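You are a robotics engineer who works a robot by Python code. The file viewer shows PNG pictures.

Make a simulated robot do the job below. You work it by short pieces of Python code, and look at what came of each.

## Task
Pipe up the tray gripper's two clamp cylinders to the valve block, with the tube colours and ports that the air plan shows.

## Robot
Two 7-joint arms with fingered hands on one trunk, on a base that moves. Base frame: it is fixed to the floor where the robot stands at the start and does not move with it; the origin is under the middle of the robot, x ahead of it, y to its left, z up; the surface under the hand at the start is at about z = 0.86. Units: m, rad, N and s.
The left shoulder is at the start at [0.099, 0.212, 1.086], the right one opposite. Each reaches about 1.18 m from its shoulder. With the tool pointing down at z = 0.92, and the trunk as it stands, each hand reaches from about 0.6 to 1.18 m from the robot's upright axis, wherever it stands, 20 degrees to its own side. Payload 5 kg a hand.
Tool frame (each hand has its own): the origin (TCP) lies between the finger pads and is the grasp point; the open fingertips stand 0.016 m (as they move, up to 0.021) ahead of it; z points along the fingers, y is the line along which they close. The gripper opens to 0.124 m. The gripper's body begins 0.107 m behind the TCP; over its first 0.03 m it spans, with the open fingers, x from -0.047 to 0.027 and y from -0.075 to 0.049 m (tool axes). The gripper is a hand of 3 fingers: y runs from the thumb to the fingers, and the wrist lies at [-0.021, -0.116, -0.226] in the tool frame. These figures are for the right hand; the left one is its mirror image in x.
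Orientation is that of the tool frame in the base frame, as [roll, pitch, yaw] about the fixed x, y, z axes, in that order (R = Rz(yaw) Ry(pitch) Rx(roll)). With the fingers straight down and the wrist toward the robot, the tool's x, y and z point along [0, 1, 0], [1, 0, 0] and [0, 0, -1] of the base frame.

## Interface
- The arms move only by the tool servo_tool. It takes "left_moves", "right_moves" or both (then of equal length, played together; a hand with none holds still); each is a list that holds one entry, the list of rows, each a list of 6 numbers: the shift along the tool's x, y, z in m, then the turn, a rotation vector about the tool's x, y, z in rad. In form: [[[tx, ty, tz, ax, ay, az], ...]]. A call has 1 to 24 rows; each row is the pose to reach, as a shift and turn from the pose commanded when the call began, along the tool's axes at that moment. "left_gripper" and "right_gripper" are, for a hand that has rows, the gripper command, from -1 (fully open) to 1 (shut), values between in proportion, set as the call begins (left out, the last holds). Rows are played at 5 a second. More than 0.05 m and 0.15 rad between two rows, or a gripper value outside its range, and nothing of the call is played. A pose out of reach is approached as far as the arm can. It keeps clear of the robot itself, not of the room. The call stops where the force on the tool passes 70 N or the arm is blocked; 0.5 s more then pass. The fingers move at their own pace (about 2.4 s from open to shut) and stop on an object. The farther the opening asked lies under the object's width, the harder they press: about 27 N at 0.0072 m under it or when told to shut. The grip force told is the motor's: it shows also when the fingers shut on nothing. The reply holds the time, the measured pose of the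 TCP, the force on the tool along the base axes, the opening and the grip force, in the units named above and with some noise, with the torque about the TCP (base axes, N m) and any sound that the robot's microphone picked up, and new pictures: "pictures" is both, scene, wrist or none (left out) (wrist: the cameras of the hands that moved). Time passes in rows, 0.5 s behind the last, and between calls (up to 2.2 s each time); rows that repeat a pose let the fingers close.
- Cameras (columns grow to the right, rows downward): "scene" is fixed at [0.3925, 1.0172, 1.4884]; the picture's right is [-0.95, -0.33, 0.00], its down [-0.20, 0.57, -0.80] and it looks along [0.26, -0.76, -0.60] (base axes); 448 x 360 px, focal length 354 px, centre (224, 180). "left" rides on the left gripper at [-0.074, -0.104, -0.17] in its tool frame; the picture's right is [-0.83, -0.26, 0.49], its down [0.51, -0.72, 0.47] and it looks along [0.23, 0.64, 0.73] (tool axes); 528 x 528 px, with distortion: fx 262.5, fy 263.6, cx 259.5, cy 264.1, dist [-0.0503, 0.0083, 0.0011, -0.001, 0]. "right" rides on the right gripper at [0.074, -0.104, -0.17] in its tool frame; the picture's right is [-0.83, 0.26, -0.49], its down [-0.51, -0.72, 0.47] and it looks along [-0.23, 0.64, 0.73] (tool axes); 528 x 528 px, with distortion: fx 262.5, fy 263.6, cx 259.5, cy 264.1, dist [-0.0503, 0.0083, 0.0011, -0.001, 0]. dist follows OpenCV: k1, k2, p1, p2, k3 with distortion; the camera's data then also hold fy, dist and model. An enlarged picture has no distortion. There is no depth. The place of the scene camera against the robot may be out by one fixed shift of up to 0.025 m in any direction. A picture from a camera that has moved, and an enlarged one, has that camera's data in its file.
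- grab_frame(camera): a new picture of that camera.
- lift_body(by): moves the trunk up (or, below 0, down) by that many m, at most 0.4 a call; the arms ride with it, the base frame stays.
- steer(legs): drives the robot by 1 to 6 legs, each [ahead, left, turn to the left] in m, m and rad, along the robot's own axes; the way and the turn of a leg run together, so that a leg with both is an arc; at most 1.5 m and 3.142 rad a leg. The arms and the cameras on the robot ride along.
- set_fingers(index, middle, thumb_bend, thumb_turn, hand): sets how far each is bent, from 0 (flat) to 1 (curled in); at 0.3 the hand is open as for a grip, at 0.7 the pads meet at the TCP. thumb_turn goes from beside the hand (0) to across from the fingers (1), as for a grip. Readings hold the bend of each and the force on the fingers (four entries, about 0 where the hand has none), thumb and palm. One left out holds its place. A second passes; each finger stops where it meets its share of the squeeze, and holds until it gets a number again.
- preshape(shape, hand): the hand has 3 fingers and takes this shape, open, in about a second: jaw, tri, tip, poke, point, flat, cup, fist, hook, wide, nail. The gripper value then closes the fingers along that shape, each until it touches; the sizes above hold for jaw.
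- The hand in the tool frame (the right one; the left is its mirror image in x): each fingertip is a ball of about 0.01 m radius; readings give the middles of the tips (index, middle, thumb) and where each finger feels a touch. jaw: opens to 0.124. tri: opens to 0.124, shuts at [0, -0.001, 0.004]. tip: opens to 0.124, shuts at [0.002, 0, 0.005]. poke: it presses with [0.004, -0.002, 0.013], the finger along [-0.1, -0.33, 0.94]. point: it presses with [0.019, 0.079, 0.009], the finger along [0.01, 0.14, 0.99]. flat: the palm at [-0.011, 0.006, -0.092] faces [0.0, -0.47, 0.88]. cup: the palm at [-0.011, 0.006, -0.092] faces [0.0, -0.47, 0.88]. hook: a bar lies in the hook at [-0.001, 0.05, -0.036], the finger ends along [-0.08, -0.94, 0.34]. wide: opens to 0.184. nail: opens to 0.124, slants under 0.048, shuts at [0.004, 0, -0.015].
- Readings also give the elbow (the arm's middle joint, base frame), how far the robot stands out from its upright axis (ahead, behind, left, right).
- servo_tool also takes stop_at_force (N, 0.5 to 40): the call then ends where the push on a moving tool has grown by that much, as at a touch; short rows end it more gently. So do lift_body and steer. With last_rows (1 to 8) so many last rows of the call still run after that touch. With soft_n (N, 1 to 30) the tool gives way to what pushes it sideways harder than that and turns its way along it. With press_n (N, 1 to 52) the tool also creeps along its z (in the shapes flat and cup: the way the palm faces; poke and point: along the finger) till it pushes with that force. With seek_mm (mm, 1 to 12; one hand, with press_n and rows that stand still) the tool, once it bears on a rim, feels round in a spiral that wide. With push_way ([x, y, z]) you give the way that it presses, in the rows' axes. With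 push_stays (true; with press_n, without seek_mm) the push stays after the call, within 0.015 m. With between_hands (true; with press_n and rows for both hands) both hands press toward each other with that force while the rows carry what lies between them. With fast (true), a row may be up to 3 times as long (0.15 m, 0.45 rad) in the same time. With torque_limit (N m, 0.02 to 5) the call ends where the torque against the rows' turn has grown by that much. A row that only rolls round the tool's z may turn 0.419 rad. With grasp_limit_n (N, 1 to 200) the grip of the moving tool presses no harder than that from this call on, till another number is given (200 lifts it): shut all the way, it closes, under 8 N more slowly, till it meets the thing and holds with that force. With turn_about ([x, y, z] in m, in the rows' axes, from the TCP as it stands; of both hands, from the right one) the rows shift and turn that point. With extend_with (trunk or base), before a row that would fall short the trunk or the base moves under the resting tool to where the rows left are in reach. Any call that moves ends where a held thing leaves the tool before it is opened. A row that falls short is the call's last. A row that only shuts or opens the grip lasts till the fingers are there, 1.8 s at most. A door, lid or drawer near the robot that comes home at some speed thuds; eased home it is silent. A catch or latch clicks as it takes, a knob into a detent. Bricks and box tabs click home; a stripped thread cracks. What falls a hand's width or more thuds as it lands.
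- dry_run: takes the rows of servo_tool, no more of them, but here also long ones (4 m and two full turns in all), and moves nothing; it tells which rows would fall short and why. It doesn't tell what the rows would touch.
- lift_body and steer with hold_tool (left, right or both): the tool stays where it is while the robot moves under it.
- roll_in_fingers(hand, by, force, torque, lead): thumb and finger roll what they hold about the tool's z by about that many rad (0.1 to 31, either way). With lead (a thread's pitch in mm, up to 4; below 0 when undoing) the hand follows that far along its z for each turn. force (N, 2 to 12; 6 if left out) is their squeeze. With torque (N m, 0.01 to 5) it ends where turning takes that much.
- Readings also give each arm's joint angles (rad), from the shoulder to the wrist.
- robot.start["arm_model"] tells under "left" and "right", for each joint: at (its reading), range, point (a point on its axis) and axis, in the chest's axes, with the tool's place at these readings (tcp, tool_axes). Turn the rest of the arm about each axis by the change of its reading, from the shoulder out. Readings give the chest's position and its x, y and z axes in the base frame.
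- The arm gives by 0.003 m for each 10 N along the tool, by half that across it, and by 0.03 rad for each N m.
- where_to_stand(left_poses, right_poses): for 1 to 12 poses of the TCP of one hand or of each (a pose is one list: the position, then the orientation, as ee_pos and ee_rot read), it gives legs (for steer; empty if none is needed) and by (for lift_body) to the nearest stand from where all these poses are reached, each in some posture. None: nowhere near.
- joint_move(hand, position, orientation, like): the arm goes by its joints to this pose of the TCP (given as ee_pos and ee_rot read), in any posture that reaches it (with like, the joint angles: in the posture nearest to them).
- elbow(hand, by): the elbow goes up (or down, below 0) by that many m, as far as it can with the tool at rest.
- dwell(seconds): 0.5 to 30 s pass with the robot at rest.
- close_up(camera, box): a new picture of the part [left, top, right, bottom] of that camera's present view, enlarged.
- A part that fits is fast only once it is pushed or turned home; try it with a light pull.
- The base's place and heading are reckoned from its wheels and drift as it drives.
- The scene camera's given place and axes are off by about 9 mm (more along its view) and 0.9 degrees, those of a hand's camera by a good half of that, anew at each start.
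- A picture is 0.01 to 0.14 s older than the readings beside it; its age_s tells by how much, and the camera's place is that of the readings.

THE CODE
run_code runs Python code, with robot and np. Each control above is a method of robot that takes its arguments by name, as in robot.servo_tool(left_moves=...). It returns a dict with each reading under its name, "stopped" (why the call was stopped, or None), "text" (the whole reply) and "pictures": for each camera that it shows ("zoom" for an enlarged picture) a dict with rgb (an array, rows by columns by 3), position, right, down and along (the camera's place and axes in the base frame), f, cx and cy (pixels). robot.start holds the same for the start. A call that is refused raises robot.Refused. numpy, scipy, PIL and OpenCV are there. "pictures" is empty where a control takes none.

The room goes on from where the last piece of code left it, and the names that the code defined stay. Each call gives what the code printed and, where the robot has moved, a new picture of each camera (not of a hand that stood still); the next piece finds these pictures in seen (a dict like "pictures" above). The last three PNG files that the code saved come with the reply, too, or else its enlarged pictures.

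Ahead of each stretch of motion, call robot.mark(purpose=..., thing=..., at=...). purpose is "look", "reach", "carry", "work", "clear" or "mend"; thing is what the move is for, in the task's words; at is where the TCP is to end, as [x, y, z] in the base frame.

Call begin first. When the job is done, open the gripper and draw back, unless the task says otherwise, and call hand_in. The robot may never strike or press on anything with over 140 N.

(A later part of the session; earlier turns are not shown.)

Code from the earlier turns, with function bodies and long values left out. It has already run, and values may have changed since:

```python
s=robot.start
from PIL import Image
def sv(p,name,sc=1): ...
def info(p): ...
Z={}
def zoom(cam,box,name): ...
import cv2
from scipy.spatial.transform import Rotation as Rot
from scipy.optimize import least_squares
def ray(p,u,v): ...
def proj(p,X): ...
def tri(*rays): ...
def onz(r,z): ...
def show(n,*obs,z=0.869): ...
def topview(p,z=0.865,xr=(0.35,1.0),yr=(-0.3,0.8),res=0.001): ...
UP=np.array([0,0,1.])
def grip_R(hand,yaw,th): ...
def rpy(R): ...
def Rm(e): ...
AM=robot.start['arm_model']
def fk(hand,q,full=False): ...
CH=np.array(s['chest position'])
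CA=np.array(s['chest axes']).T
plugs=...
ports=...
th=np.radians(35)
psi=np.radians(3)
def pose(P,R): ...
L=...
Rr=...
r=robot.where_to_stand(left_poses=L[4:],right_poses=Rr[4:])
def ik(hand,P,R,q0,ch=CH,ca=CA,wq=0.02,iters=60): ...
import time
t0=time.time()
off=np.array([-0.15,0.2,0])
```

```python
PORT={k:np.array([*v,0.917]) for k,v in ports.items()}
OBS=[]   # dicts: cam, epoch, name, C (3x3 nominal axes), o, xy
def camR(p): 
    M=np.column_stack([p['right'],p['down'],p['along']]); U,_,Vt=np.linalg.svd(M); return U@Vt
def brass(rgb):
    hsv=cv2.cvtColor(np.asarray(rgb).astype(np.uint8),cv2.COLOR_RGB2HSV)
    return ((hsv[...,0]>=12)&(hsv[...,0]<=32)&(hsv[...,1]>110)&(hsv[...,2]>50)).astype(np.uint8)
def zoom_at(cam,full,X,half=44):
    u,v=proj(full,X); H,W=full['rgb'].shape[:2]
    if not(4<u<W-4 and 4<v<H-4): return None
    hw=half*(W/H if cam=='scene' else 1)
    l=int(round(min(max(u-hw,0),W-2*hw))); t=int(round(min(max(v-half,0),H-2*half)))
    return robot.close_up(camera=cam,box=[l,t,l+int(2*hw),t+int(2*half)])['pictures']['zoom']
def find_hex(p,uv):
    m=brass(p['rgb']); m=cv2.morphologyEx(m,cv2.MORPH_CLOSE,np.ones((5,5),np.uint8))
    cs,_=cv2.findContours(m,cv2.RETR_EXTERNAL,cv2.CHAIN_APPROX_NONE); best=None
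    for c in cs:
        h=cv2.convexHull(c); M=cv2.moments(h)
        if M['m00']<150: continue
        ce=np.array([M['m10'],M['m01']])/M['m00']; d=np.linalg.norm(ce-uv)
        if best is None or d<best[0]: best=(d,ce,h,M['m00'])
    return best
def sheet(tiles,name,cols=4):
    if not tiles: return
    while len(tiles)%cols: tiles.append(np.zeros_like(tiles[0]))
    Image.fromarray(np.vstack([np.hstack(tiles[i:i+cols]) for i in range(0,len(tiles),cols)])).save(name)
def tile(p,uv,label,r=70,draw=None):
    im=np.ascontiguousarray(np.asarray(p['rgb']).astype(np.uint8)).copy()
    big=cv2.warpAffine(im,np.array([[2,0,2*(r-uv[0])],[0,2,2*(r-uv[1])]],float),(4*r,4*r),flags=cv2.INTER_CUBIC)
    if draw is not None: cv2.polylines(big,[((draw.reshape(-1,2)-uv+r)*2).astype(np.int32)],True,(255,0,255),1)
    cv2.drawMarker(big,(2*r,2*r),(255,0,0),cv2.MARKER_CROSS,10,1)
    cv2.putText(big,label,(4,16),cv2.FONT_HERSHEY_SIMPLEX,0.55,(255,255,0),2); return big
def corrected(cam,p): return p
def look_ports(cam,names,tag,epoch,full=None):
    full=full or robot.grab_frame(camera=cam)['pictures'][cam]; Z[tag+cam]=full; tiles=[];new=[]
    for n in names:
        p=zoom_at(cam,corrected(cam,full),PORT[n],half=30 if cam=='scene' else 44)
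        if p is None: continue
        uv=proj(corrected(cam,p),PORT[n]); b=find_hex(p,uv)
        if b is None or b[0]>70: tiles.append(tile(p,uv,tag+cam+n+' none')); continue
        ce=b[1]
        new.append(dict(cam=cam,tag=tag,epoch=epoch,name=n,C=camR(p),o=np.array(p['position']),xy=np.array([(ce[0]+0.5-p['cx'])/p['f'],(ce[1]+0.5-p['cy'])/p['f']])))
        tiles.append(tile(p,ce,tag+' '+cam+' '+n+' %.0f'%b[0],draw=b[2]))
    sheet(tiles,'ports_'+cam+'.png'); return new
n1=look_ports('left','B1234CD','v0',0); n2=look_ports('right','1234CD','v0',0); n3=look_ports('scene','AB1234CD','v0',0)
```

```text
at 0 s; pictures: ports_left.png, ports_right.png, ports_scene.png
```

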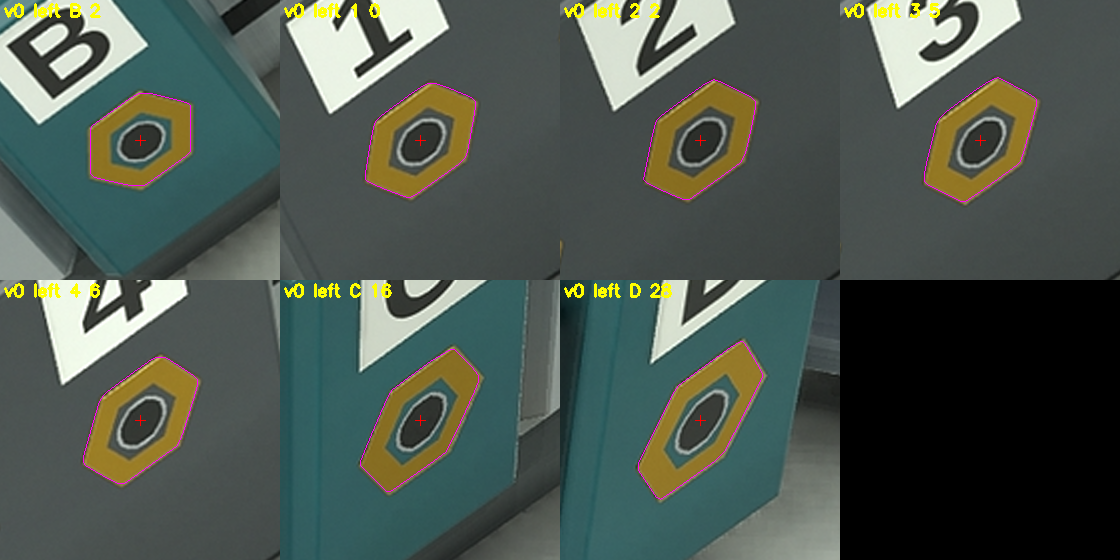

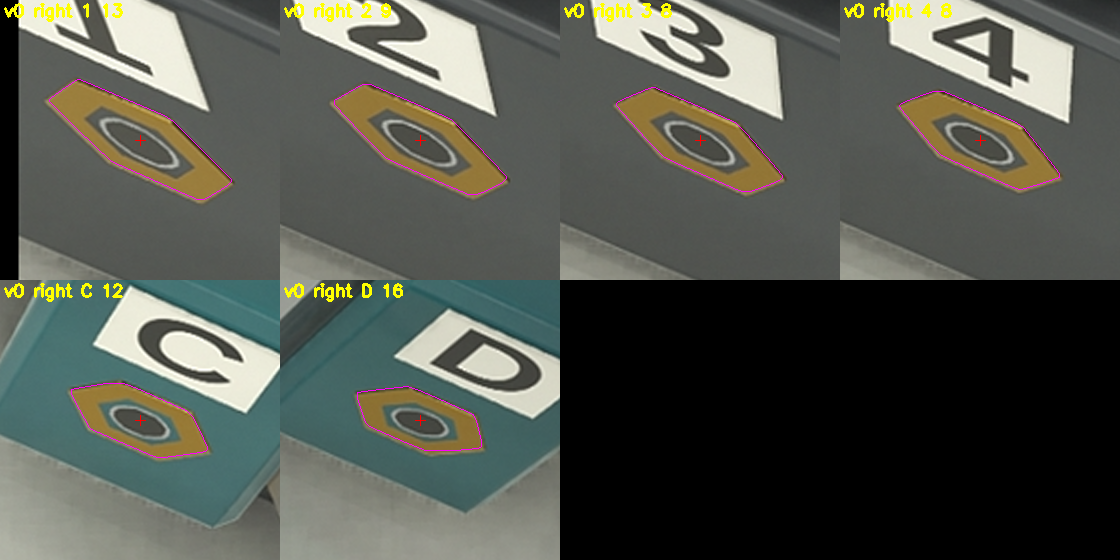

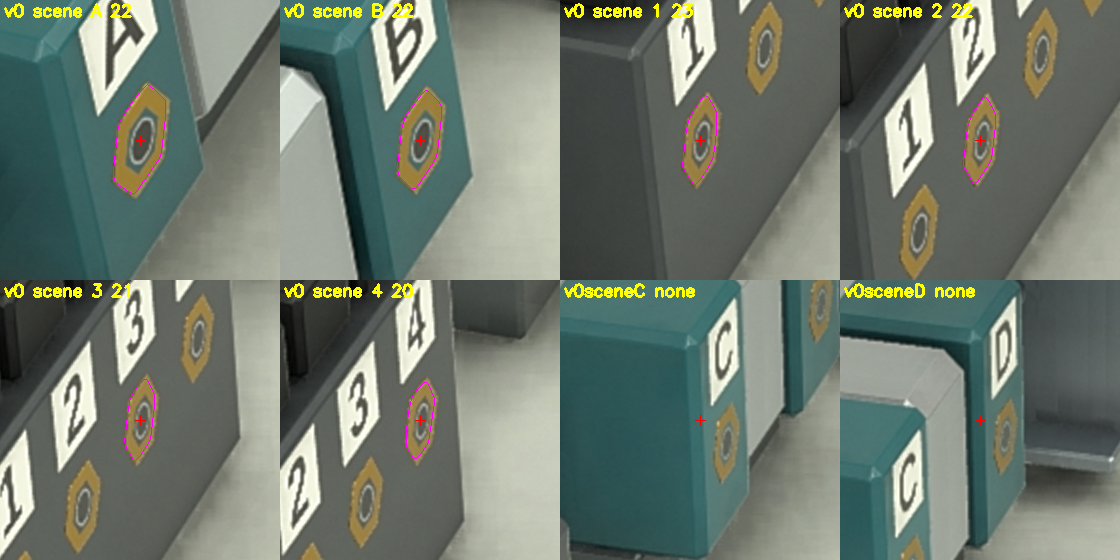

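```python
def brass(rgb):
    a=np.asarray(rgb).astype(float); R,G,B=a[...,0],a[...,1],a[...,2]
    return (((R-B)>0.27*R+6)&(R>=G*0.98)&(R>40)).astype(np.uint8)
OBS=look_ports('left','B1234CD','v0',0)+look_ports('right','1234CD','v0',0)+look_ports('scene','AB1234CD','v0',0)
def add_manual(zn,cam,epoch,name,u,v,sig=1.0,tag=None):
    p=Z[zn]; OBS.append(dict(cam=cam,tag=tag or 'v0',epoch=epoch,name=name,C=camR(p),o=np.array(p['position']),xy=np.array([(u+0.5-p['cx'])/p['f'],(v+0.5-p['cy'])/p['f']]),sig=sig))
for a in [('s1','scene','K2Lt',168,293),('l5','left','K2Lt',170,247),('s5','scene','B1Lt',182,213),('l6','left','B1Lt',96,282),('l4','left','K1Rt',499,205),('r3','right','K1Rt',173,154),('s2','scene','B1Rt',211,73),('r3','right','B1Rt',463,342),('s2','scene','K2Rt',297,251),('r4','right','K2Rt',192,440)]:
    add_manual(a[0],a[1],0,a[2],a[3],a[4],sig=3)
CAMS=['left','right','scene']; PN='AB1234CD'
CAL={c:np.zeros(6) for c in CAMS}; EP={0:np.zeros(3)}
def Rz(a): return Rot.from_rotvec([0,0,a]).as_matrix()
def bundle(ref=0,verbose=True,extra=None):
    global CAL,EP,PORT,PSI,FREE,ZT
    tags=sorted({(o['tag'],o['cam']) for o in OBS if o['cam']!='scene'})
    fn=sorted({o['name'] for o in OBS if o['name'] not in list(PN)})
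    eps=sorted({o['epoch'] for o in OBS if o['cam']!='scene'}-{ref})
    f0=[]
    for n in fn:
        o=[o for o in OBS if o['name']==n][0]; f0.append(onz((o['o'],o['C']@np.r_[o['xy'],1]),0.868))
    # line model: centre(3), psi, s_i (8), dx_cyl, dz_cyl, plug height
    x0=np.r_[np.zeros(18),0.803,0.235,0.917,0.05,0.3,0.21,0.04,0.0,0.0,0.0,0.0,0.868,np.zeros(3*len(eps)),np.zeros(6*len(tags)),np.ravel(f0)]
    def unpack(x):
        cal={c:x[6*i:6*i+6] for i,c in enumerate(CAMS)}
        c=x[18:21]; ps=x[21]; sa,sb,pit,dxc,dzc,as1,as2,zt=x[22:30]
        t=np.array([-np.sin(ps),np.cos(ps),0]); n=np.array([np.cos(ps),np.sin(ps),0])
        cy=n*dxc+UP*dzc
        P={'A':c+t*(sa+as1)+cy,'B':c+t*(sb+as2)+cy,'C':c+t*(-sb+as2)+cy,'D':c+t*(-sa+as1)+cy}
        for i,k in enumerate('1234'): P[k]=c+t*pit*(1.5-i)
        k=30; ep={ref:np.zeros(3)}
        for e in eps: ep[e]=x[k:k+3]; k+=3
        tg={}
        for g in tags: tg[g]=x[k:k+6]; k+=6
        for nme in fn: P[nme]=x[k:k+3]; k+=3
        return cal,P,ps,ep,tg,zt
    def res(x,detail=False):
        cal,P,ps,ep,tg,zt=unpack(x); r=[]
        dR={c:Rot.from_rotvec(cal[c][3:]).as_matrix() for c in CAMS}
        tR={g:Rot.from_rotvec(tg[g][3:]).as_matrix() for g in tags}
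        eR={e:Rz(ep[e][2]) for e in ep}
        for o in OBS:
            C=o['C']@dR[o['cam']]; oo=o['o']+o['C']@cal[o['cam']][:3]
            if o['cam']!='scene':
                g=(o['tag'],o['cam']); C=tR[g]@C; oo=oo+tg[g][:3]
                e=o['epoch']; C=eR[e]@C; oo=eR[e]@oo+np.r_[ep[e][:2],0]
            d=C.T@(P[o['name']]-oo); r+=list((d[:2]/d[2]-o['xy'])/(0.0005*o.get('sig',1)))
        if detail: return np.array(r).reshape(-1,2)
        for c in CAMS:
            r+=list(cal[c][:3]/(0.015 if c=='scene' else 0.0035))+list(cal[c][3:]/(0.011 if c=='scene' else 0.006))
        for g in tags: r+=list(tg[g][:3]/0.0004)+list(tg[g][3:]/0.0015)
        for e in eps: r+=list(ep[e]/[0.008,0.008,0.015])
        r+=[x[25]/0.003,x[26]/0.003,x[27]/0.002,x[28]/0.002]
        for nme in fn:
            if nme[-1] in 'tr' : r.append((P[nme][2]-zt)/0.001)
        r.append((zt-0.868)/0.01)
        if extra: r+=list(extra(P,ps,zt))
        return np.array(r)
    sol=least_squares(res,x0,x_scale=0.01,loss='soft_l1',f_scale=2.0)
    cal,P,ps,ep,tg,zt=unpack(sol.x); CAL=cal; EP=ep; PSI=ps; ZT=zt
    PORT={k:P[k] for k in PN}; FREE={k:P[k] for k in fn}
    sd=np.sqrt(np.diag(np.linalg.inv(sol.jac.T@sol.jac)))
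    if verbose:
        for c in CAMS: print(c,cal[c])
        print('psi',np.degrees(ps),'line',sol.x[18:30],'sd',sd[18:30]); print('ep',ep)
        for k in PN: print(k,PORT[k])
        d=res(sol.x,True); print('rms',np.sqrt((d**2).mean()),'worst',[(OBS[i]['tag'],OBS[i]['cam'],OBS[i]['name'],np.round(d[i],1)) for i in np.argsort(-np.abs(d).max(1))[:4]])
        print('view errors',{g:np.round(tg[g]*1000,1) for g in tags})
def corrected(cam,p):
    C=camR(p); q=dict(p); C2=C@Rot.from_rotvec(CAL[cam][3:]).as_matrix()
    q['position']=np.array(p['position'])+C@CAL[cam][:3]; q['right'],q['down'],q['along']=C2.T
    return q
bundle(); print(FREE)
```

```text
left [ 0.0015  0.0011  0.0066 -0.0002 -0.0016  0.0051]
right [ 0.0022 -0.0007 -0.0063 -0.0014  0.     -0.0039]
scene [-0.0002 -0.0034 -0.      0.0007 -0.0078 -0.0056]
psi 3.88396407528301 line [ 0.8039  0.237   0.9126  0.0678  0.2993  0.2095  0.0399 -0.0001  0.0001
  0.0002  0.0001  0.8664] sd [0.0049 0.003  0.0055 0.0045 0.0031 0.0022 0.0004 0.0004 0.0004 0.0005
 0.0003 0.0057]
ep {0: array([0., 0., 0.])}
A [0.7835 0.5358 0.9126]
B [0.7896 0.4462 0.9126]
1 [0.7999 0.2967 0.9126]
2 [0.8026 0.2569 0.9126]
3 [0.8053 0.2171 0.9126]
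4 [0.808  0.1773 0.9126]
C [0.818  0.0281 0.9126]
D [ 0.8241 -0.0614  0.9126]
rms 0.259129226417712 worst [('v0', 'right', 'K1Rt', array([0.2, 1.3])), ('v0', 'left', 'K1Rt', array([-1. , -0.6])), ('v0', 'scene', 'K2Rt', array([ 0.4, -0.1])), ('v0', 'left', 'K2Lt', array([0.3, 0.1]))]
view errors {('v0', 'left'): array([ 0. ,  0. , -0.1,  0.3,  0. , -0.2]), ('v0', 'right'): array([-0. , -0. ,  0.1, -0.2,  0.1,  0.1])}
{'B1Lt': array([0.5771, 0.4693, 0.8662]), 'B1Rt': array([ 0.6207, -0.1629,  0.8663]), 'K1Rt': array([0.6477, 0.0033, 0.8661]), 'K2Lt': array([0.5083, 0.6873, 0.8668]), 'K2Rt': array([0.5114, 0.0552, 0.8663])}
at 0 s; pictures: ports_left.png, ports_right.png, ports_scene.png
```

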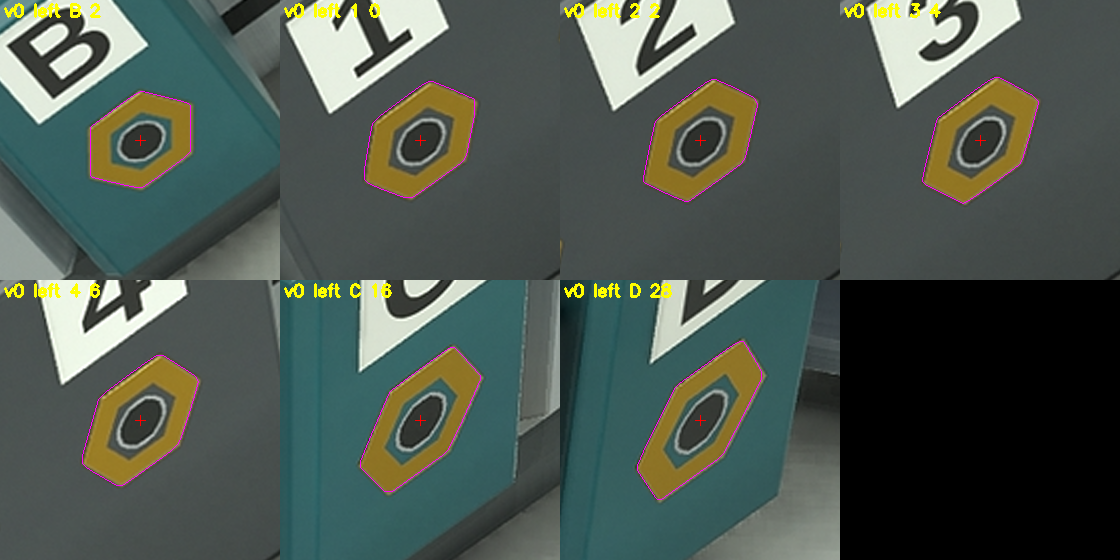

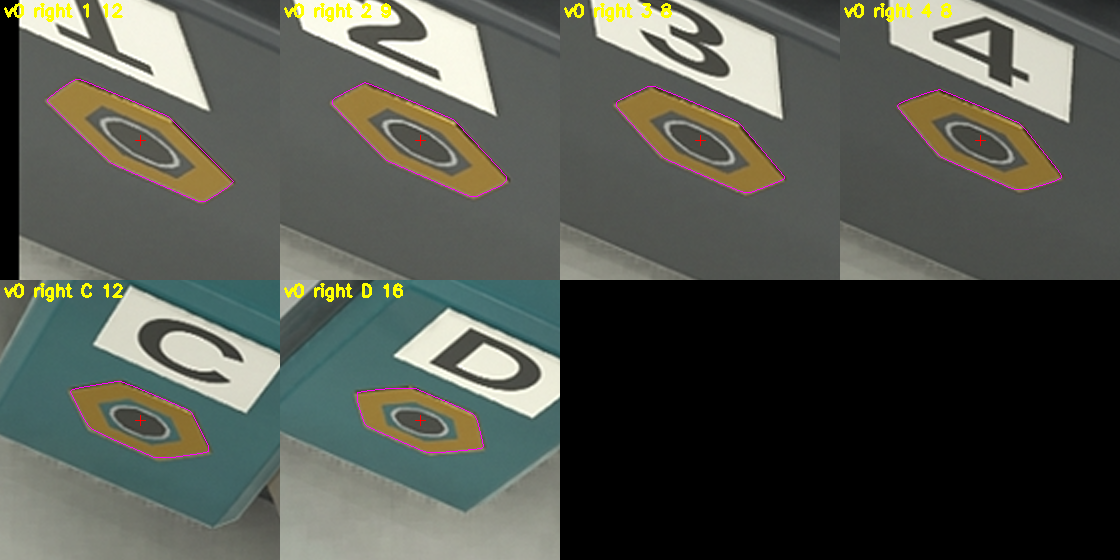

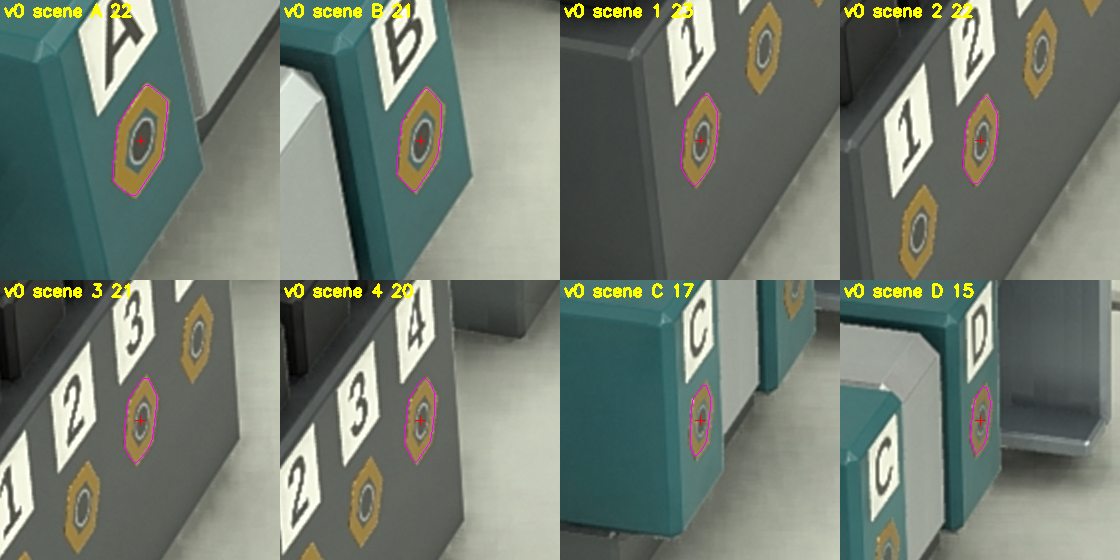

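```python
def brief(r,hands=('left','right')):
    print('t',r.get('time_s'),'stopped',r['stopped'])
    for h in hands:
        if h+'_ee_pos' in r:
            print(' ',h,r[h+'_ee_pos'],r[h+'_ee_rot'],'F',r[h+'_ft_force'],'T',r[h+'_ft_torque'],'w',r[h+'_grip_width'],'gf',r[h+'_gripper_force'],'ff',r.get(h+'_finger forces'),'q',r.get(h+'_joint angles'))
    known=('left_','right_','time_s','trunk','robot x','stands out','chest')
    for ln in r['text'].split('\n'):
        if ln.strip() and not ln.startswith(known): print('  >',ln)
robot.mark(purpose='reach',thing='black tube',at=[0.595,0.605,0.95])
r=robot.steer(legs=[[-0.2,0.17,0.0]]); print(r['text'])
r=robot.preshape(shape='tip',hand='left'); 
r=robot.preshape(shape='tip',hand='right'); print(r['text'])
LAST=r
```

```text
time_s: 2.8
left_ee_pos: [0.2697, 0.6091, 1.1372]
left_ee_rot: [-3.14, 0.001, 1.573]
left_ft_force: [0.2, -0.2, 0.9]
left_ft_torque: [0.03, 0.02, 0.02]
left_grip_width: 0.1236
left_gripper_force: 0.1
left_shape: jaw
left_bend: [0.3, 0.3, 0.3, 0.97]
left_finger forces: [0.1, 0.0, 0.0, 0.0, 0.0, 0.0]
left_fingertips: [[-0.0093, 0.0711, 0.0046], [0.0158, 0.071, 0.0048], [-0.0004, -0.0715, 0.0016]]
left_joint angles: [0.691, 1.482, 0.787, 2.271, 1.644, -1.77, 0.651]
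left_elbow: [-0.0855, 0.8632, 1.0719]
right_ee_pos: [0.5182, 0.1438, 1.1905]
right_ee_rot: [3.141, 0.0, 1.57]
right_ft_force: [-0.4, 0.4, -0.4]
right_ft_torque: [0.01, 0.08, -0.01]
right_grip_width: 0.1236
right_gripper_force: 0.0
right_shape: jaw
right_bend: [0.3, 0.3, 0.3, 0.97]
right_finger forces: [0.1, 0.0, 0.0, 0.0, 0.1, 0.0]
right_fingertips: [[0.0089, 0.0707, 0.0039], [-0.0159, 0.0722, 0.0046], [-0.0004, -0.072, 0.0022]]
right_joint angles: [2.286, 0.452, -0.923, 1.798, 1.121, -2.011, 1.077]
right_elbow: [0.3288, -0.2223, 1.1465]
trunk travel left (down, up): [-0.275, 0.288]
robot x, y, heading: [-0.2105, 0.1729, 0.005]
stands out: [0.823, 0.297, 0.774, 0.485]
chest position: [-0.1253, 0.1736, 1.0968]
chest axes: [[0.8072, 0.0012, -0.5903], [-0.0013, 1.0, 0.0003], [0.5903, 0.0005, 0.8072]]
time_s: 4.6
left_ee_pos: [0.2684, 0.6106, 1.1384]
left_ee_rot: [-3.14, 0.001, 1.573]
left_ft_force: [-0.4, 0.7, 0.3]
left_ft_torque: [0.02, 0.02, 0.01]
left_grip_width: 0.1191
left_gripper_force: 0.2
left_shape: tip
left_bend: [0.32, 0.93, 0.3, 0.97]
left_finger forces: [0.0, 0.0, 0.0, 0.0, 0.0, 0.1]
left_fingertips: [[0.0, 0.0667, 0.0037], [0.0128, -0.0044, -0.0569], [-0.0004, -0.0715, 0.0016]]
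left_joint angles: [0.691, 1.484, 0.787, 2.271, 1.644, -1.77, 0.651]
left_elbow: [-0.0855, 0.8632, 1.0719]
right_ee_pos: [0.5177, 0.1442, 1.1909]
right_ee_rot: [3.141, 0.0, 1.57]
right_ft_force: [0.4, -0.6, 0.3]
right_ft_torque: [-0.01, 0.01, -0.02]
right_grip_width: 0.1191
right_gripper_force: 0.0
right_shape: tip
right_bend: [0.32, 0.92, 0.3, 0.97]
right_finger forces: [0.1, 0.0, 0.1, 0.0, 0.0, 0.0]
right_fingertips: [[-0.0008, 0.067, 0.0036], [-0.0133, -0.0043, -0.0548], [-0.0004, -0.072, 0.0022]]
right_joint angles: [2.286, 0.452, -0.923, 1.798, 1.121, -2.011, 1.077]
right_elbow: [0.3288, -0.2223, 1.1465]
trunk travel left (down, up): [-0.275, 0.288]
robot x, y, heading: [-0.2106, 0.173, 0.005]
stands out: [0.807, 0.297, 0.774, 0.485]
chest position: [-0.1257, 0.174, 1.0969]
chest axes: [[0.8074, 0.0011, -0.59], [-0.0014, 1.0, 0.0], [0.59, 0.0008, 0.8074]]
at 5 s; pictures: scene, right, left
```

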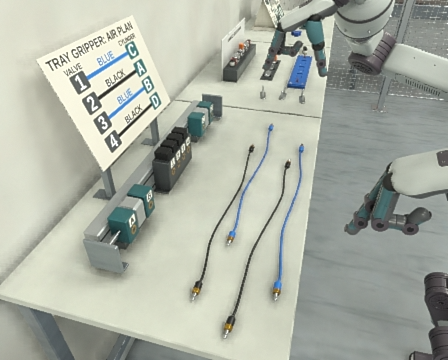

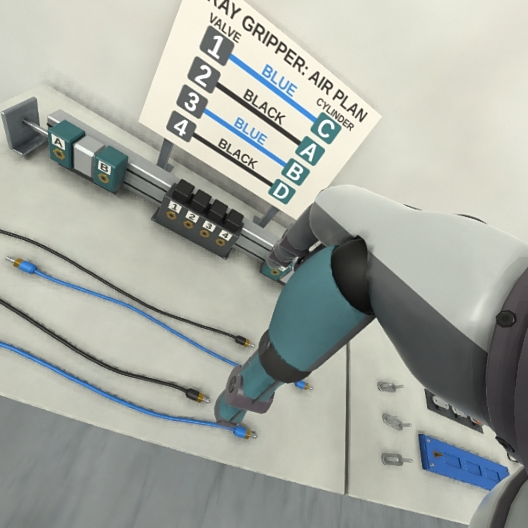

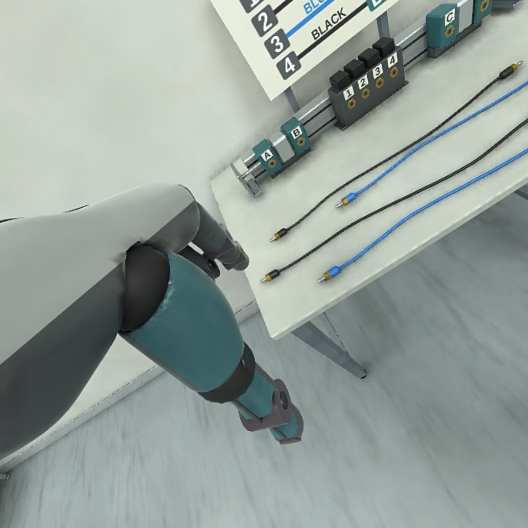

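```python
new=look_ports('left','AB1234C','v1',1)+look_ports('right','AB1234','v1',1)
OBS+=new
def scale_prior(P,ps,zt): return [(np.linalg.norm(P['A']-P['D'])-0.6)/0.001,(np.linalg.norm(P['B']-P['C'])-0.42)/0.001]
bundle(ref=1)
```

```text
left [ 0.0012  0.0007  0.0062 -0.0033 -0.0016  0.0058]
right [ 0.0024 -0.0002 -0.006  -0.0006 -0.0007 -0.0037]
scene [-0.0014 -0.0014 -0.005   0.     -0.0035 -0.0031]
psi 3.5834819116243173 line [ 0.8011  0.2366  0.9106  0.0625  0.3006  0.2104  0.0401 -0.     -0.
  0.0004  0.0002  0.8644] sd [0.0064 0.0038 0.0054 0.0046 0.0031 0.0021 0.0004 0.0003 0.0003 0.0003
 0.0002 0.0056]
ep {1: array([0., 0., 0.]), 0: array([-0.005 ,  0.0036, -0.0054])}
A [0.7823 0.537  0.9106]
B [0.7879 0.4467 0.9106]
1 [0.7974 0.2966 0.9106]
2 [0.7999 0.2566 0.9106]
3 [0.8024 0.2166 0.9106]
4 [0.8049 0.1766 0.9106]
C [0.8142 0.0268 0.9106]
D [ 0.8199 -0.063   0.9106]
rms 0.2744269473270184 worst [('v0', 'right', 'K1Rt', array([0.3, 1.4])), ('v0', 'left', 'K1Rt', array([-1.1, -0.5])), ('v1', 'left', 'B', array([ 0.5, -0.1])), ('v0', 'scene', 'B1Rt', array([-0.4, -0.1]))]
view errors {('v0', 'left'): array([-0.1,  0.1,  0. , -0.3, -0.2, -0.1]), ('v0', 'right'): array([ 0.1, -0.1,  0. , -0.7, -0.2, -0.1]), ('v1', 'left'): array([ 0.1, -0.1, -0.1,  0.6,  0.4, -0. ]), ('v1', 'right'): array([-0.1,  0.1,  0. ,  0.6,  0.3,  0.3])}
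at 5 s; pictures: ports_left.png, ports_right.png
```

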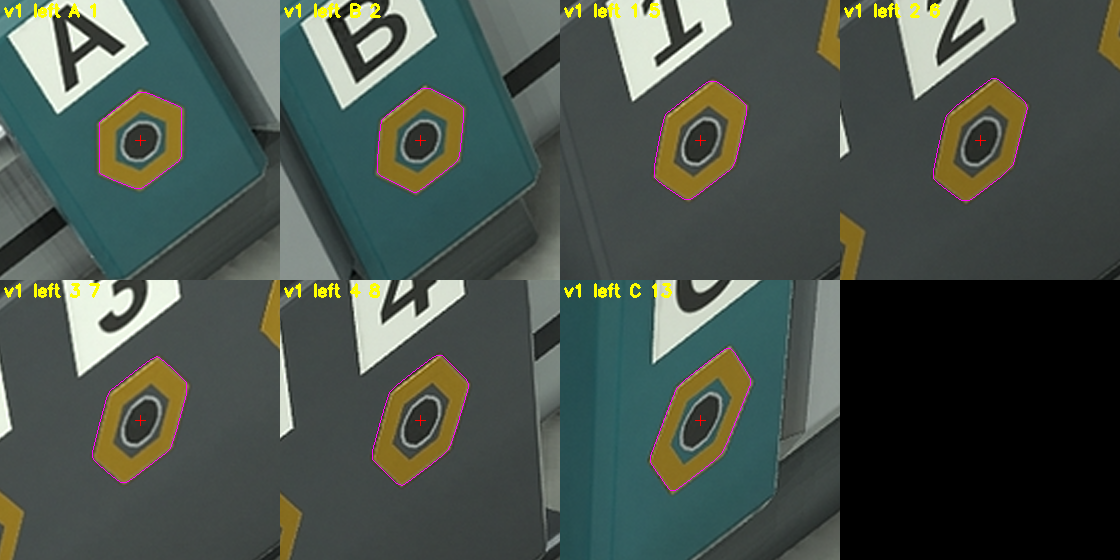

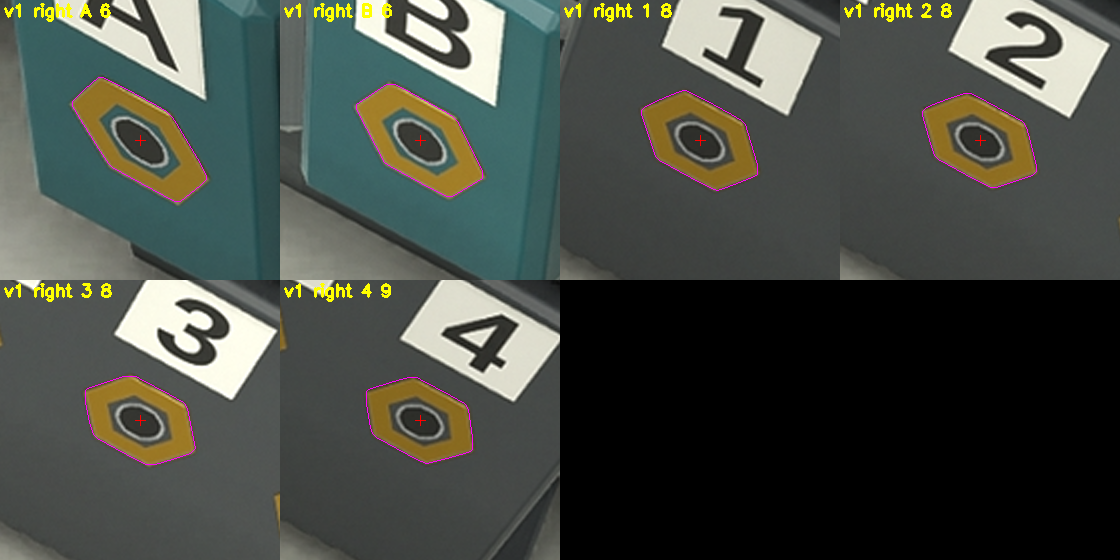

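```python
PL0={'K1L':(0.594,0.62,np.pi/2),'K1R':(0.647,0.02,-np.pi/2),'B1L':(0.577,0.452,np.pi/2),'B1R':(0.62,-0.146,-np.pi/2),'K2L':(0.507,0.67,np.pi/2),'K2R':(0.511,0.072,-np.pi/2),'B2L':(0.437,0.565,np.pi/2),'B2R':(0.485,-0.028,-np.pi/2)}
PZ={}
for cam in CAMS:
    full=robot.grab_frame(camera=cam)['pictures'][cam]; tiles=[]
    for k,(x,y,a) in PL0.items():
        X=np.array([x,y,ZT]); p=zoom_at(cam,corrected(cam,full),X,half=30 if cam=='scene' else 44)
        if p is None: continue
        PZ[cam,k]=p; uv=proj(corrected(cam,p),X); tiles.append(tile(p,uv,cam+' '+k,r=85))
    sheet(tiles,'pl_'+cam+'.png')
```

```text
at 5 s; pictures: pl_left.png, pl_right.png, pl_scene.png
```

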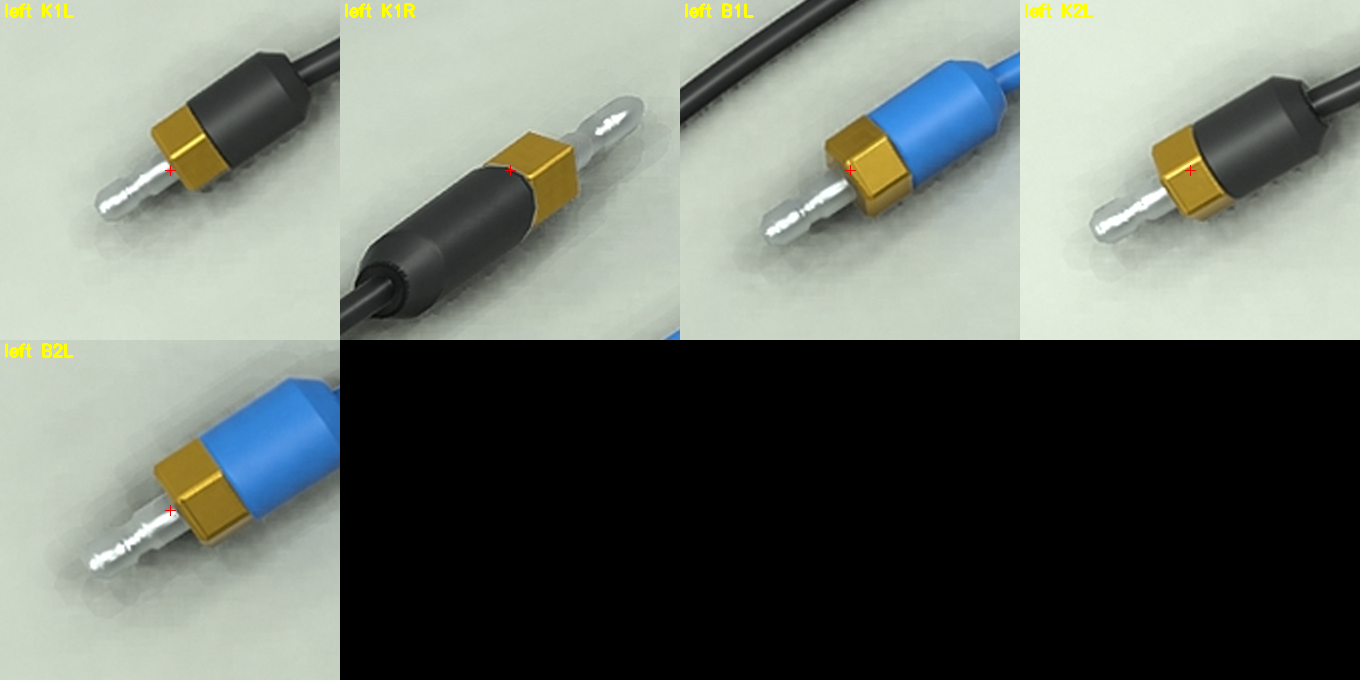

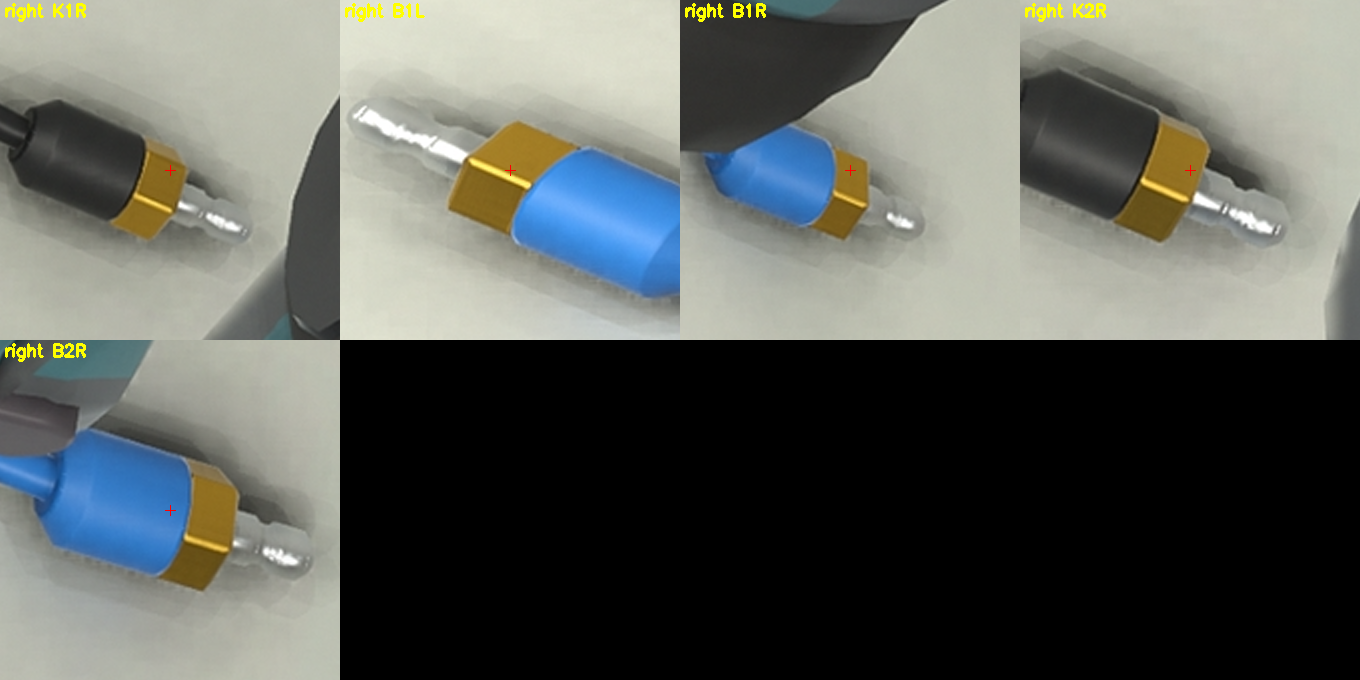

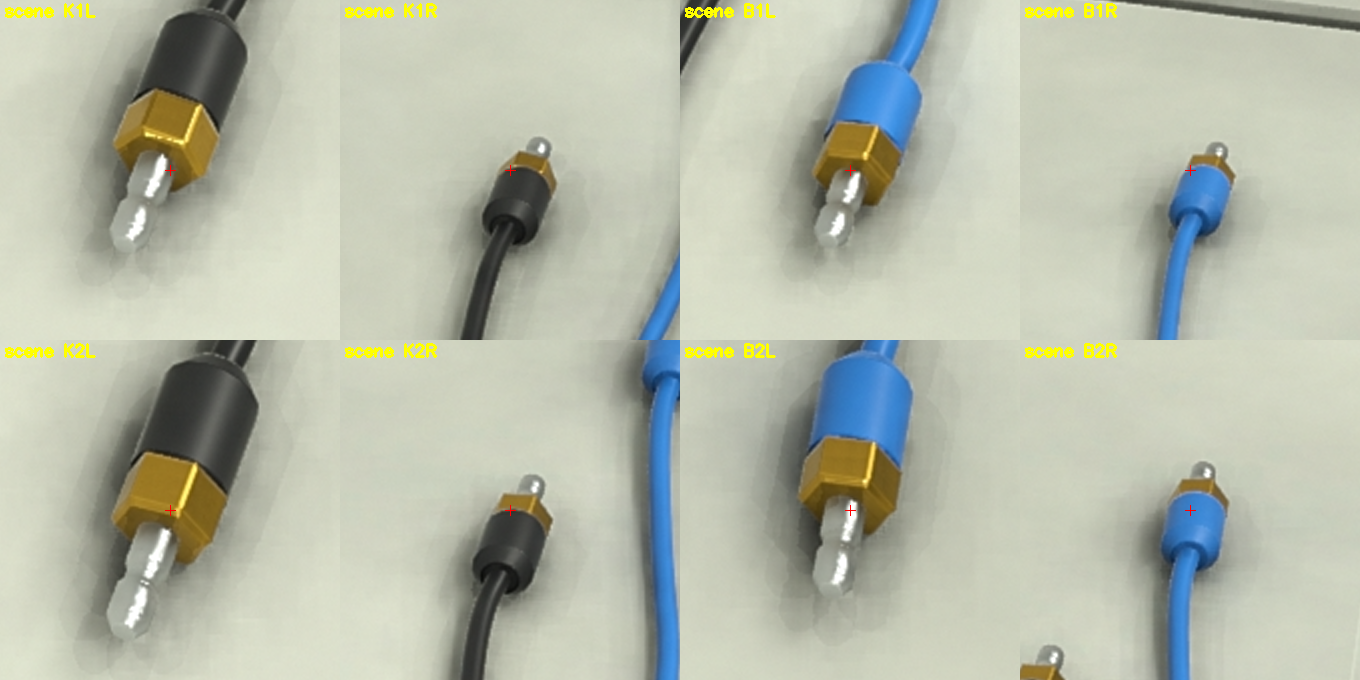

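```python
DIM=dict(rh=0.0092,lh=0.008,rs=0.008,ls=0.026,lt=0.030,rt=0.005,ln=0.017,rn=0.0035)
def projN(p,X):
    d=np.asarray(X)-p['position']; z=d@p['along']; return np.stack([p['cx']+p['f']*(d@p['right'])/z-0.5,p['cy']+p['f']*(d@p['down'])/z-0.5],-1)
def plug_pts(F,a,roll=0,D=None):
    D=D or DIM; a=a/np.linalg.norm(a); e1=np.cross(UP,a); e1/=np.linalg.norm(e1); e2=np.cross(a,e1)
    def ring(s,r,n=36,ph=0): t=np.arange(n)*2*np.pi/n+ph; return F+a*s+r*(np.outer(np.cos(t),e1)+np.outer(np.sin(t),e2))
    return dict(hex=np.vstack([ring(0,D['rh'],6,roll),ring(-D['lh'],D['rh'],6,roll)]),sl=np.vstack([ring(-D['lh'],D['rs']),ring(-D['ls'],D['rs']),ring(-D['lt'],D['rt'])]),nip=np.vstack([ring(0,D['rn']),ring(D['ln']-0.002,D['rn']),ring(D['ln'],D['rn']*0.55)]))
def axis(yaw,pit=0): return np.array([np.cos(yaw)*np.cos(pit),np.sin(yaw)*np.cos(pit),np.sin(pit)])
def body_hull(p,F,a,col):
    rgb=np.asarray(p['rgb']).astype(float); R,G,B=rgb[...,0],rgb[...,1],rgb[...,2]
    m=brass(rgb)>0
    m|=((B-R)>45) if col=='B' else (rgb.max(-1)<118)&(np.abs(G-R)<14)
    pp=plug_pts(F,a); sc=p['f']/((F-p['position'])@p['along'])
    roi=np.zeros(m.shape,np.uint8); cv2.fillConvexPoly(roi,cv2.convexHull(projN(p,np.vstack([pp['hex'],pp['sl']])).astype(np.int32)),1)
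    k=lambda r:cv2.getStructuringElement(cv2.MORPH_ELLIPSE,(int(2*r*sc)|1,int(2*r*sc)|1))
    roi=cv2.dilate(roi,k(0.007)); m=cv2.morphologyEx((m&(roi>0)).astype(np.uint8),cv2.MORPH_CLOSE,k(0.001))
    core=cv2.morphologyEx(m,cv2.MORPH_OPEN,k(0.0048)); m2=m&cv2.dilate(core,k(0.0016))
    cs,_=cv2.findContours(m2,cv2.RETR_EXTERNAL,cv2.CHAIN_APPROX_NONE)
    if not cs: return None
    return cv2.convexHull(max(cs,key=cv2.contourArea)).reshape(-1,2).astype(float)
ANG=np.arange(48)*2*np.pi/48; DIRS=np.stack([np.cos(ANG),np.sin(ANG)],1)
def sup_res(p,hull,F,a,roll,D=None):
    pp=plug_pts(F,a,roll,D); uv=projN(p,np.vstack([pp['hex'],pp['sl']])); sc=p['f']/((F-p['position'])@p['along'])
    ax=projN(p,F)-projN(p,F-a*0.03); ax/=np.linalg.norm(ax); w=np.where(DIRS@ax<-0.75,0.15,1.0)
    return w*((uv@DIRS.T).max(0)-(hull@DIRS.T).max(0)-0.5)/sc*1000
def draw_plug(p,F,a,roll,label,hull=None,r=None):
    sc=p['f']/((F-p['position'])@p['along']); r0=int(0.03*sc); uv=projN(p,F-a*0.008); k=170/r0
    im=cv2.warpAffine(np.asarray(p['rgb']).astype(np.uint8),np.array([[k,0,170-k*uv[0]],[0,k,170-k*uv[1]]]),(340,340),flags=cv2.INTER_CUBIC)
    for nm,P in plug_pts(F,a,roll).items():
        cv2.polylines(im,[cv2.convexHull(((projN(p,P)-uv)*k+170).astype(np.int32))],True,(255,0,0),1)
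    if hull is not None: cv2.polylines(im,[((hull-uv)*k+170).astype(np.int32)],True,(0,255,0),1)
    cv2.putText(im,label,(4,16),cv2.FONT_HERSHEY_SIMPLEX,0.55,(255,255,0),2); return im
def fit_plug(views,x0,col,z=None,freez=False):
    # views: list of (cam,zoom); x0=(x,y,yaw)
    z=ZT if z is None else z; x=np.r_[x0[:3],0.0,z]; ps=[corrected(c,p) for c,p in views]
    for it in range(2):
        hs=[body_hull(p,np.r_[x[:2],x[4]],axis(x[2]),col) for p in ps]; best=None
        for r0 in (0,0.35,0.7):
            f=lambda v:np.r_[np.concatenate([sup_res(p,h,np.r_[v[:2],v[4]],axis(v[2]),v[3]) for p,h in zip(ps,hs)]),(v[4]-z)*(10 if freez else 1e5)]
            so=least_squares(f,np.r_[x[:3],r0,x[4]],x_scale=[1e-3,1e-3,0.05,0.2,1e-3],loss='soft_l1',f_scale=0.3)
            if best is None or so.cost<best.cost: best=so
        x=best.x
    return x,np.sqrt(np.mean(best.fun**2)),[draw_plug(p,np.r_[x[:2],x[4]],axis(x[2]),x[3],c,h) for p,h,(c,_) in zip(ps,hs,views)],hs
tiles=[];FT={}
for k,cams in [('K1L',['left','scene']),('K1R',['left','right','scene']),('B1L',['left','right','scene']),('K2L',['left','scene']),('K2R',['right','scene'])]:
    x,e,t,hs=fit_plug([(c,PZ[c,k]) for c in cams],PL0[k],k[0],freez=True); print(k,x,np.degrees(x[2]),e); tiles+=t; FT[k]=(x,cams,hs)
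sheet(tiles,'fit.png')
```

```text
K1L [0.5976 0.6173 1.6066 0.     0.8621] 92.05096236599096 1.3815174822412795
K1R [ 0.6418  0.0188 -1.5452  0.7     0.8616] -88.5327525031205 1.2836016196547908
B1L [0.5757 0.4523 1.6118 0.0754 0.8651] 92.34695189316984 1.2065316650406555
K2L [ 0.5092  0.6725  1.4763 -0.2391  0.8616] 84.58704506521697 1.1058939439822353
K2R [ 0.5083  0.0716 -1.6299  0.5713  0.8612] -93.38452516720665 1.5861071581192163
at 5 s; pictures: fit.png
```

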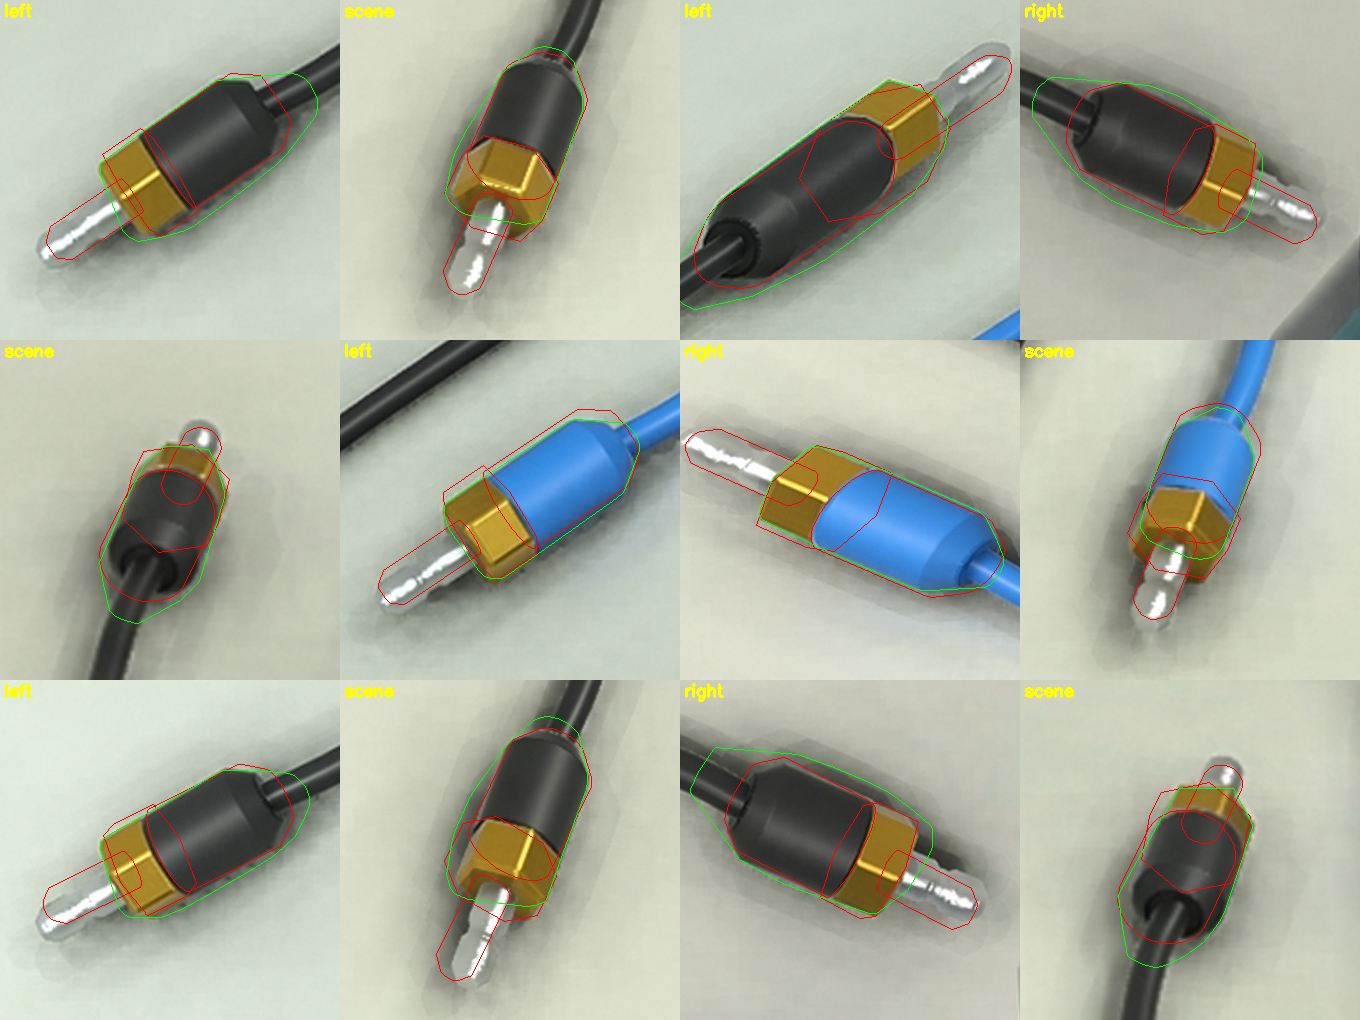

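```python
def body_hull(p,F,a,col):
    rgb=cv2.GaussianBlur(np.asarray(p['rgb']).astype(np.float32),(0,0),0.8); R,G,B=rgb[...,0],rgb[...,1],rgb[...,2]
    m=brass(rgb)>0
    pp=plug_pts(F,a); sc=p['f']/((F-p['position'])@p['along'])
    k=lambda r:cv2.getStructuringElement(cv2.MORPH_ELLIPSE,(int(2*r*sc)|1,int(2*r*sc)|1))
    m|=((B-R)>35) if col=='B' else (rgb.max(-1)<72)|((rgb.max(-1)<125)&(G-B<3.5))
    roi=np.zeros(m.shape,np.uint8); cv2.fillConvexPoly(roi,cv2.convexHull(projN(p,np.vstack([pp['hex'],pp['sl']])).astype(np.int32)),1)
    roi=cv2.dilate(roi,k(0.005)); m=cv2.morphologyEx((m&(roi>0)).astype(np.uint8),cv2.MORPH_CLOSE,k(0.0007))
    core=cv2.morphologyEx(m,cv2.MORPH_OPEN,k(0.005)); m2=m&(cv2.dilate(core,k(0.0005))|(cv2.dilate(core,k(0.003))&brass(rgb)))
    cs,_=cv2.findContours(m2,cv2.RETR_EXTERNAL,cv2.CHAIN_APPROX_NONE)
    if not cs: return None
    return cv2.convexHull(max(cs,key=cv2.contourArea)).reshape(-1,2).astype(float)
DIM.update(rs=0.0075,rh=0.0087,ls=0.025,lt=0.029,rt=0.0048,ln=0.018)
tiles=[];FT={}
for k,cams in [('K1L',['left','scene']),('K1R',['left','right','scene']),('B1L',['left','right','scene']),('K2L',['left','scene']),('K2R',['right','scene']),('B2L',['left','scene']),('B2R',['scene']),('B1R',['scene'])]:
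    x,e,t,hs=fit_plug([(c,PZ[c,k]) for c in cams],PL0[k],k[0],freez=True); print(k,x,np.degrees(x[2]),e); tiles+=t; FT[k]=(x,cams,hs)
sheet(tiles,'fit.png')
```

```text
K1L [0.597  0.618  1.5624 0.7084 0.8637] 89.5210865453727 2.046310091721665
K1R [ 0.6423  0.0191 -1.5114  0.0811  0.8627] -86.59808154027918 1.9142544241500998
B1L [0.5754 0.4523 1.6358 0.2936 0.8649] 93.72676666057498 0.8008968516459848
K2L [0.5092 0.6654 1.8402 0.8116 0.8518] 105.43741588863091 3.276573495994157
K2R [ 0.508   0.0722 -1.5982  0.6662  0.8628] -91.57068448680698 2.689296645044191
B2L [0.4377 0.5621 1.6343 0.1633 0.8634] 93.63853767681886 0.7081200819933454
B2R [ 0.4829 -0.0289 -1.4927  0.936   0.8663] -85.52284842437268 0.313479780576314
B1R [ 0.6139 -0.1458 -1.5086  0.9687  0.8626] -86.43751572353631 0.29188050099349283
at 5 s; pictures: fit.png
```

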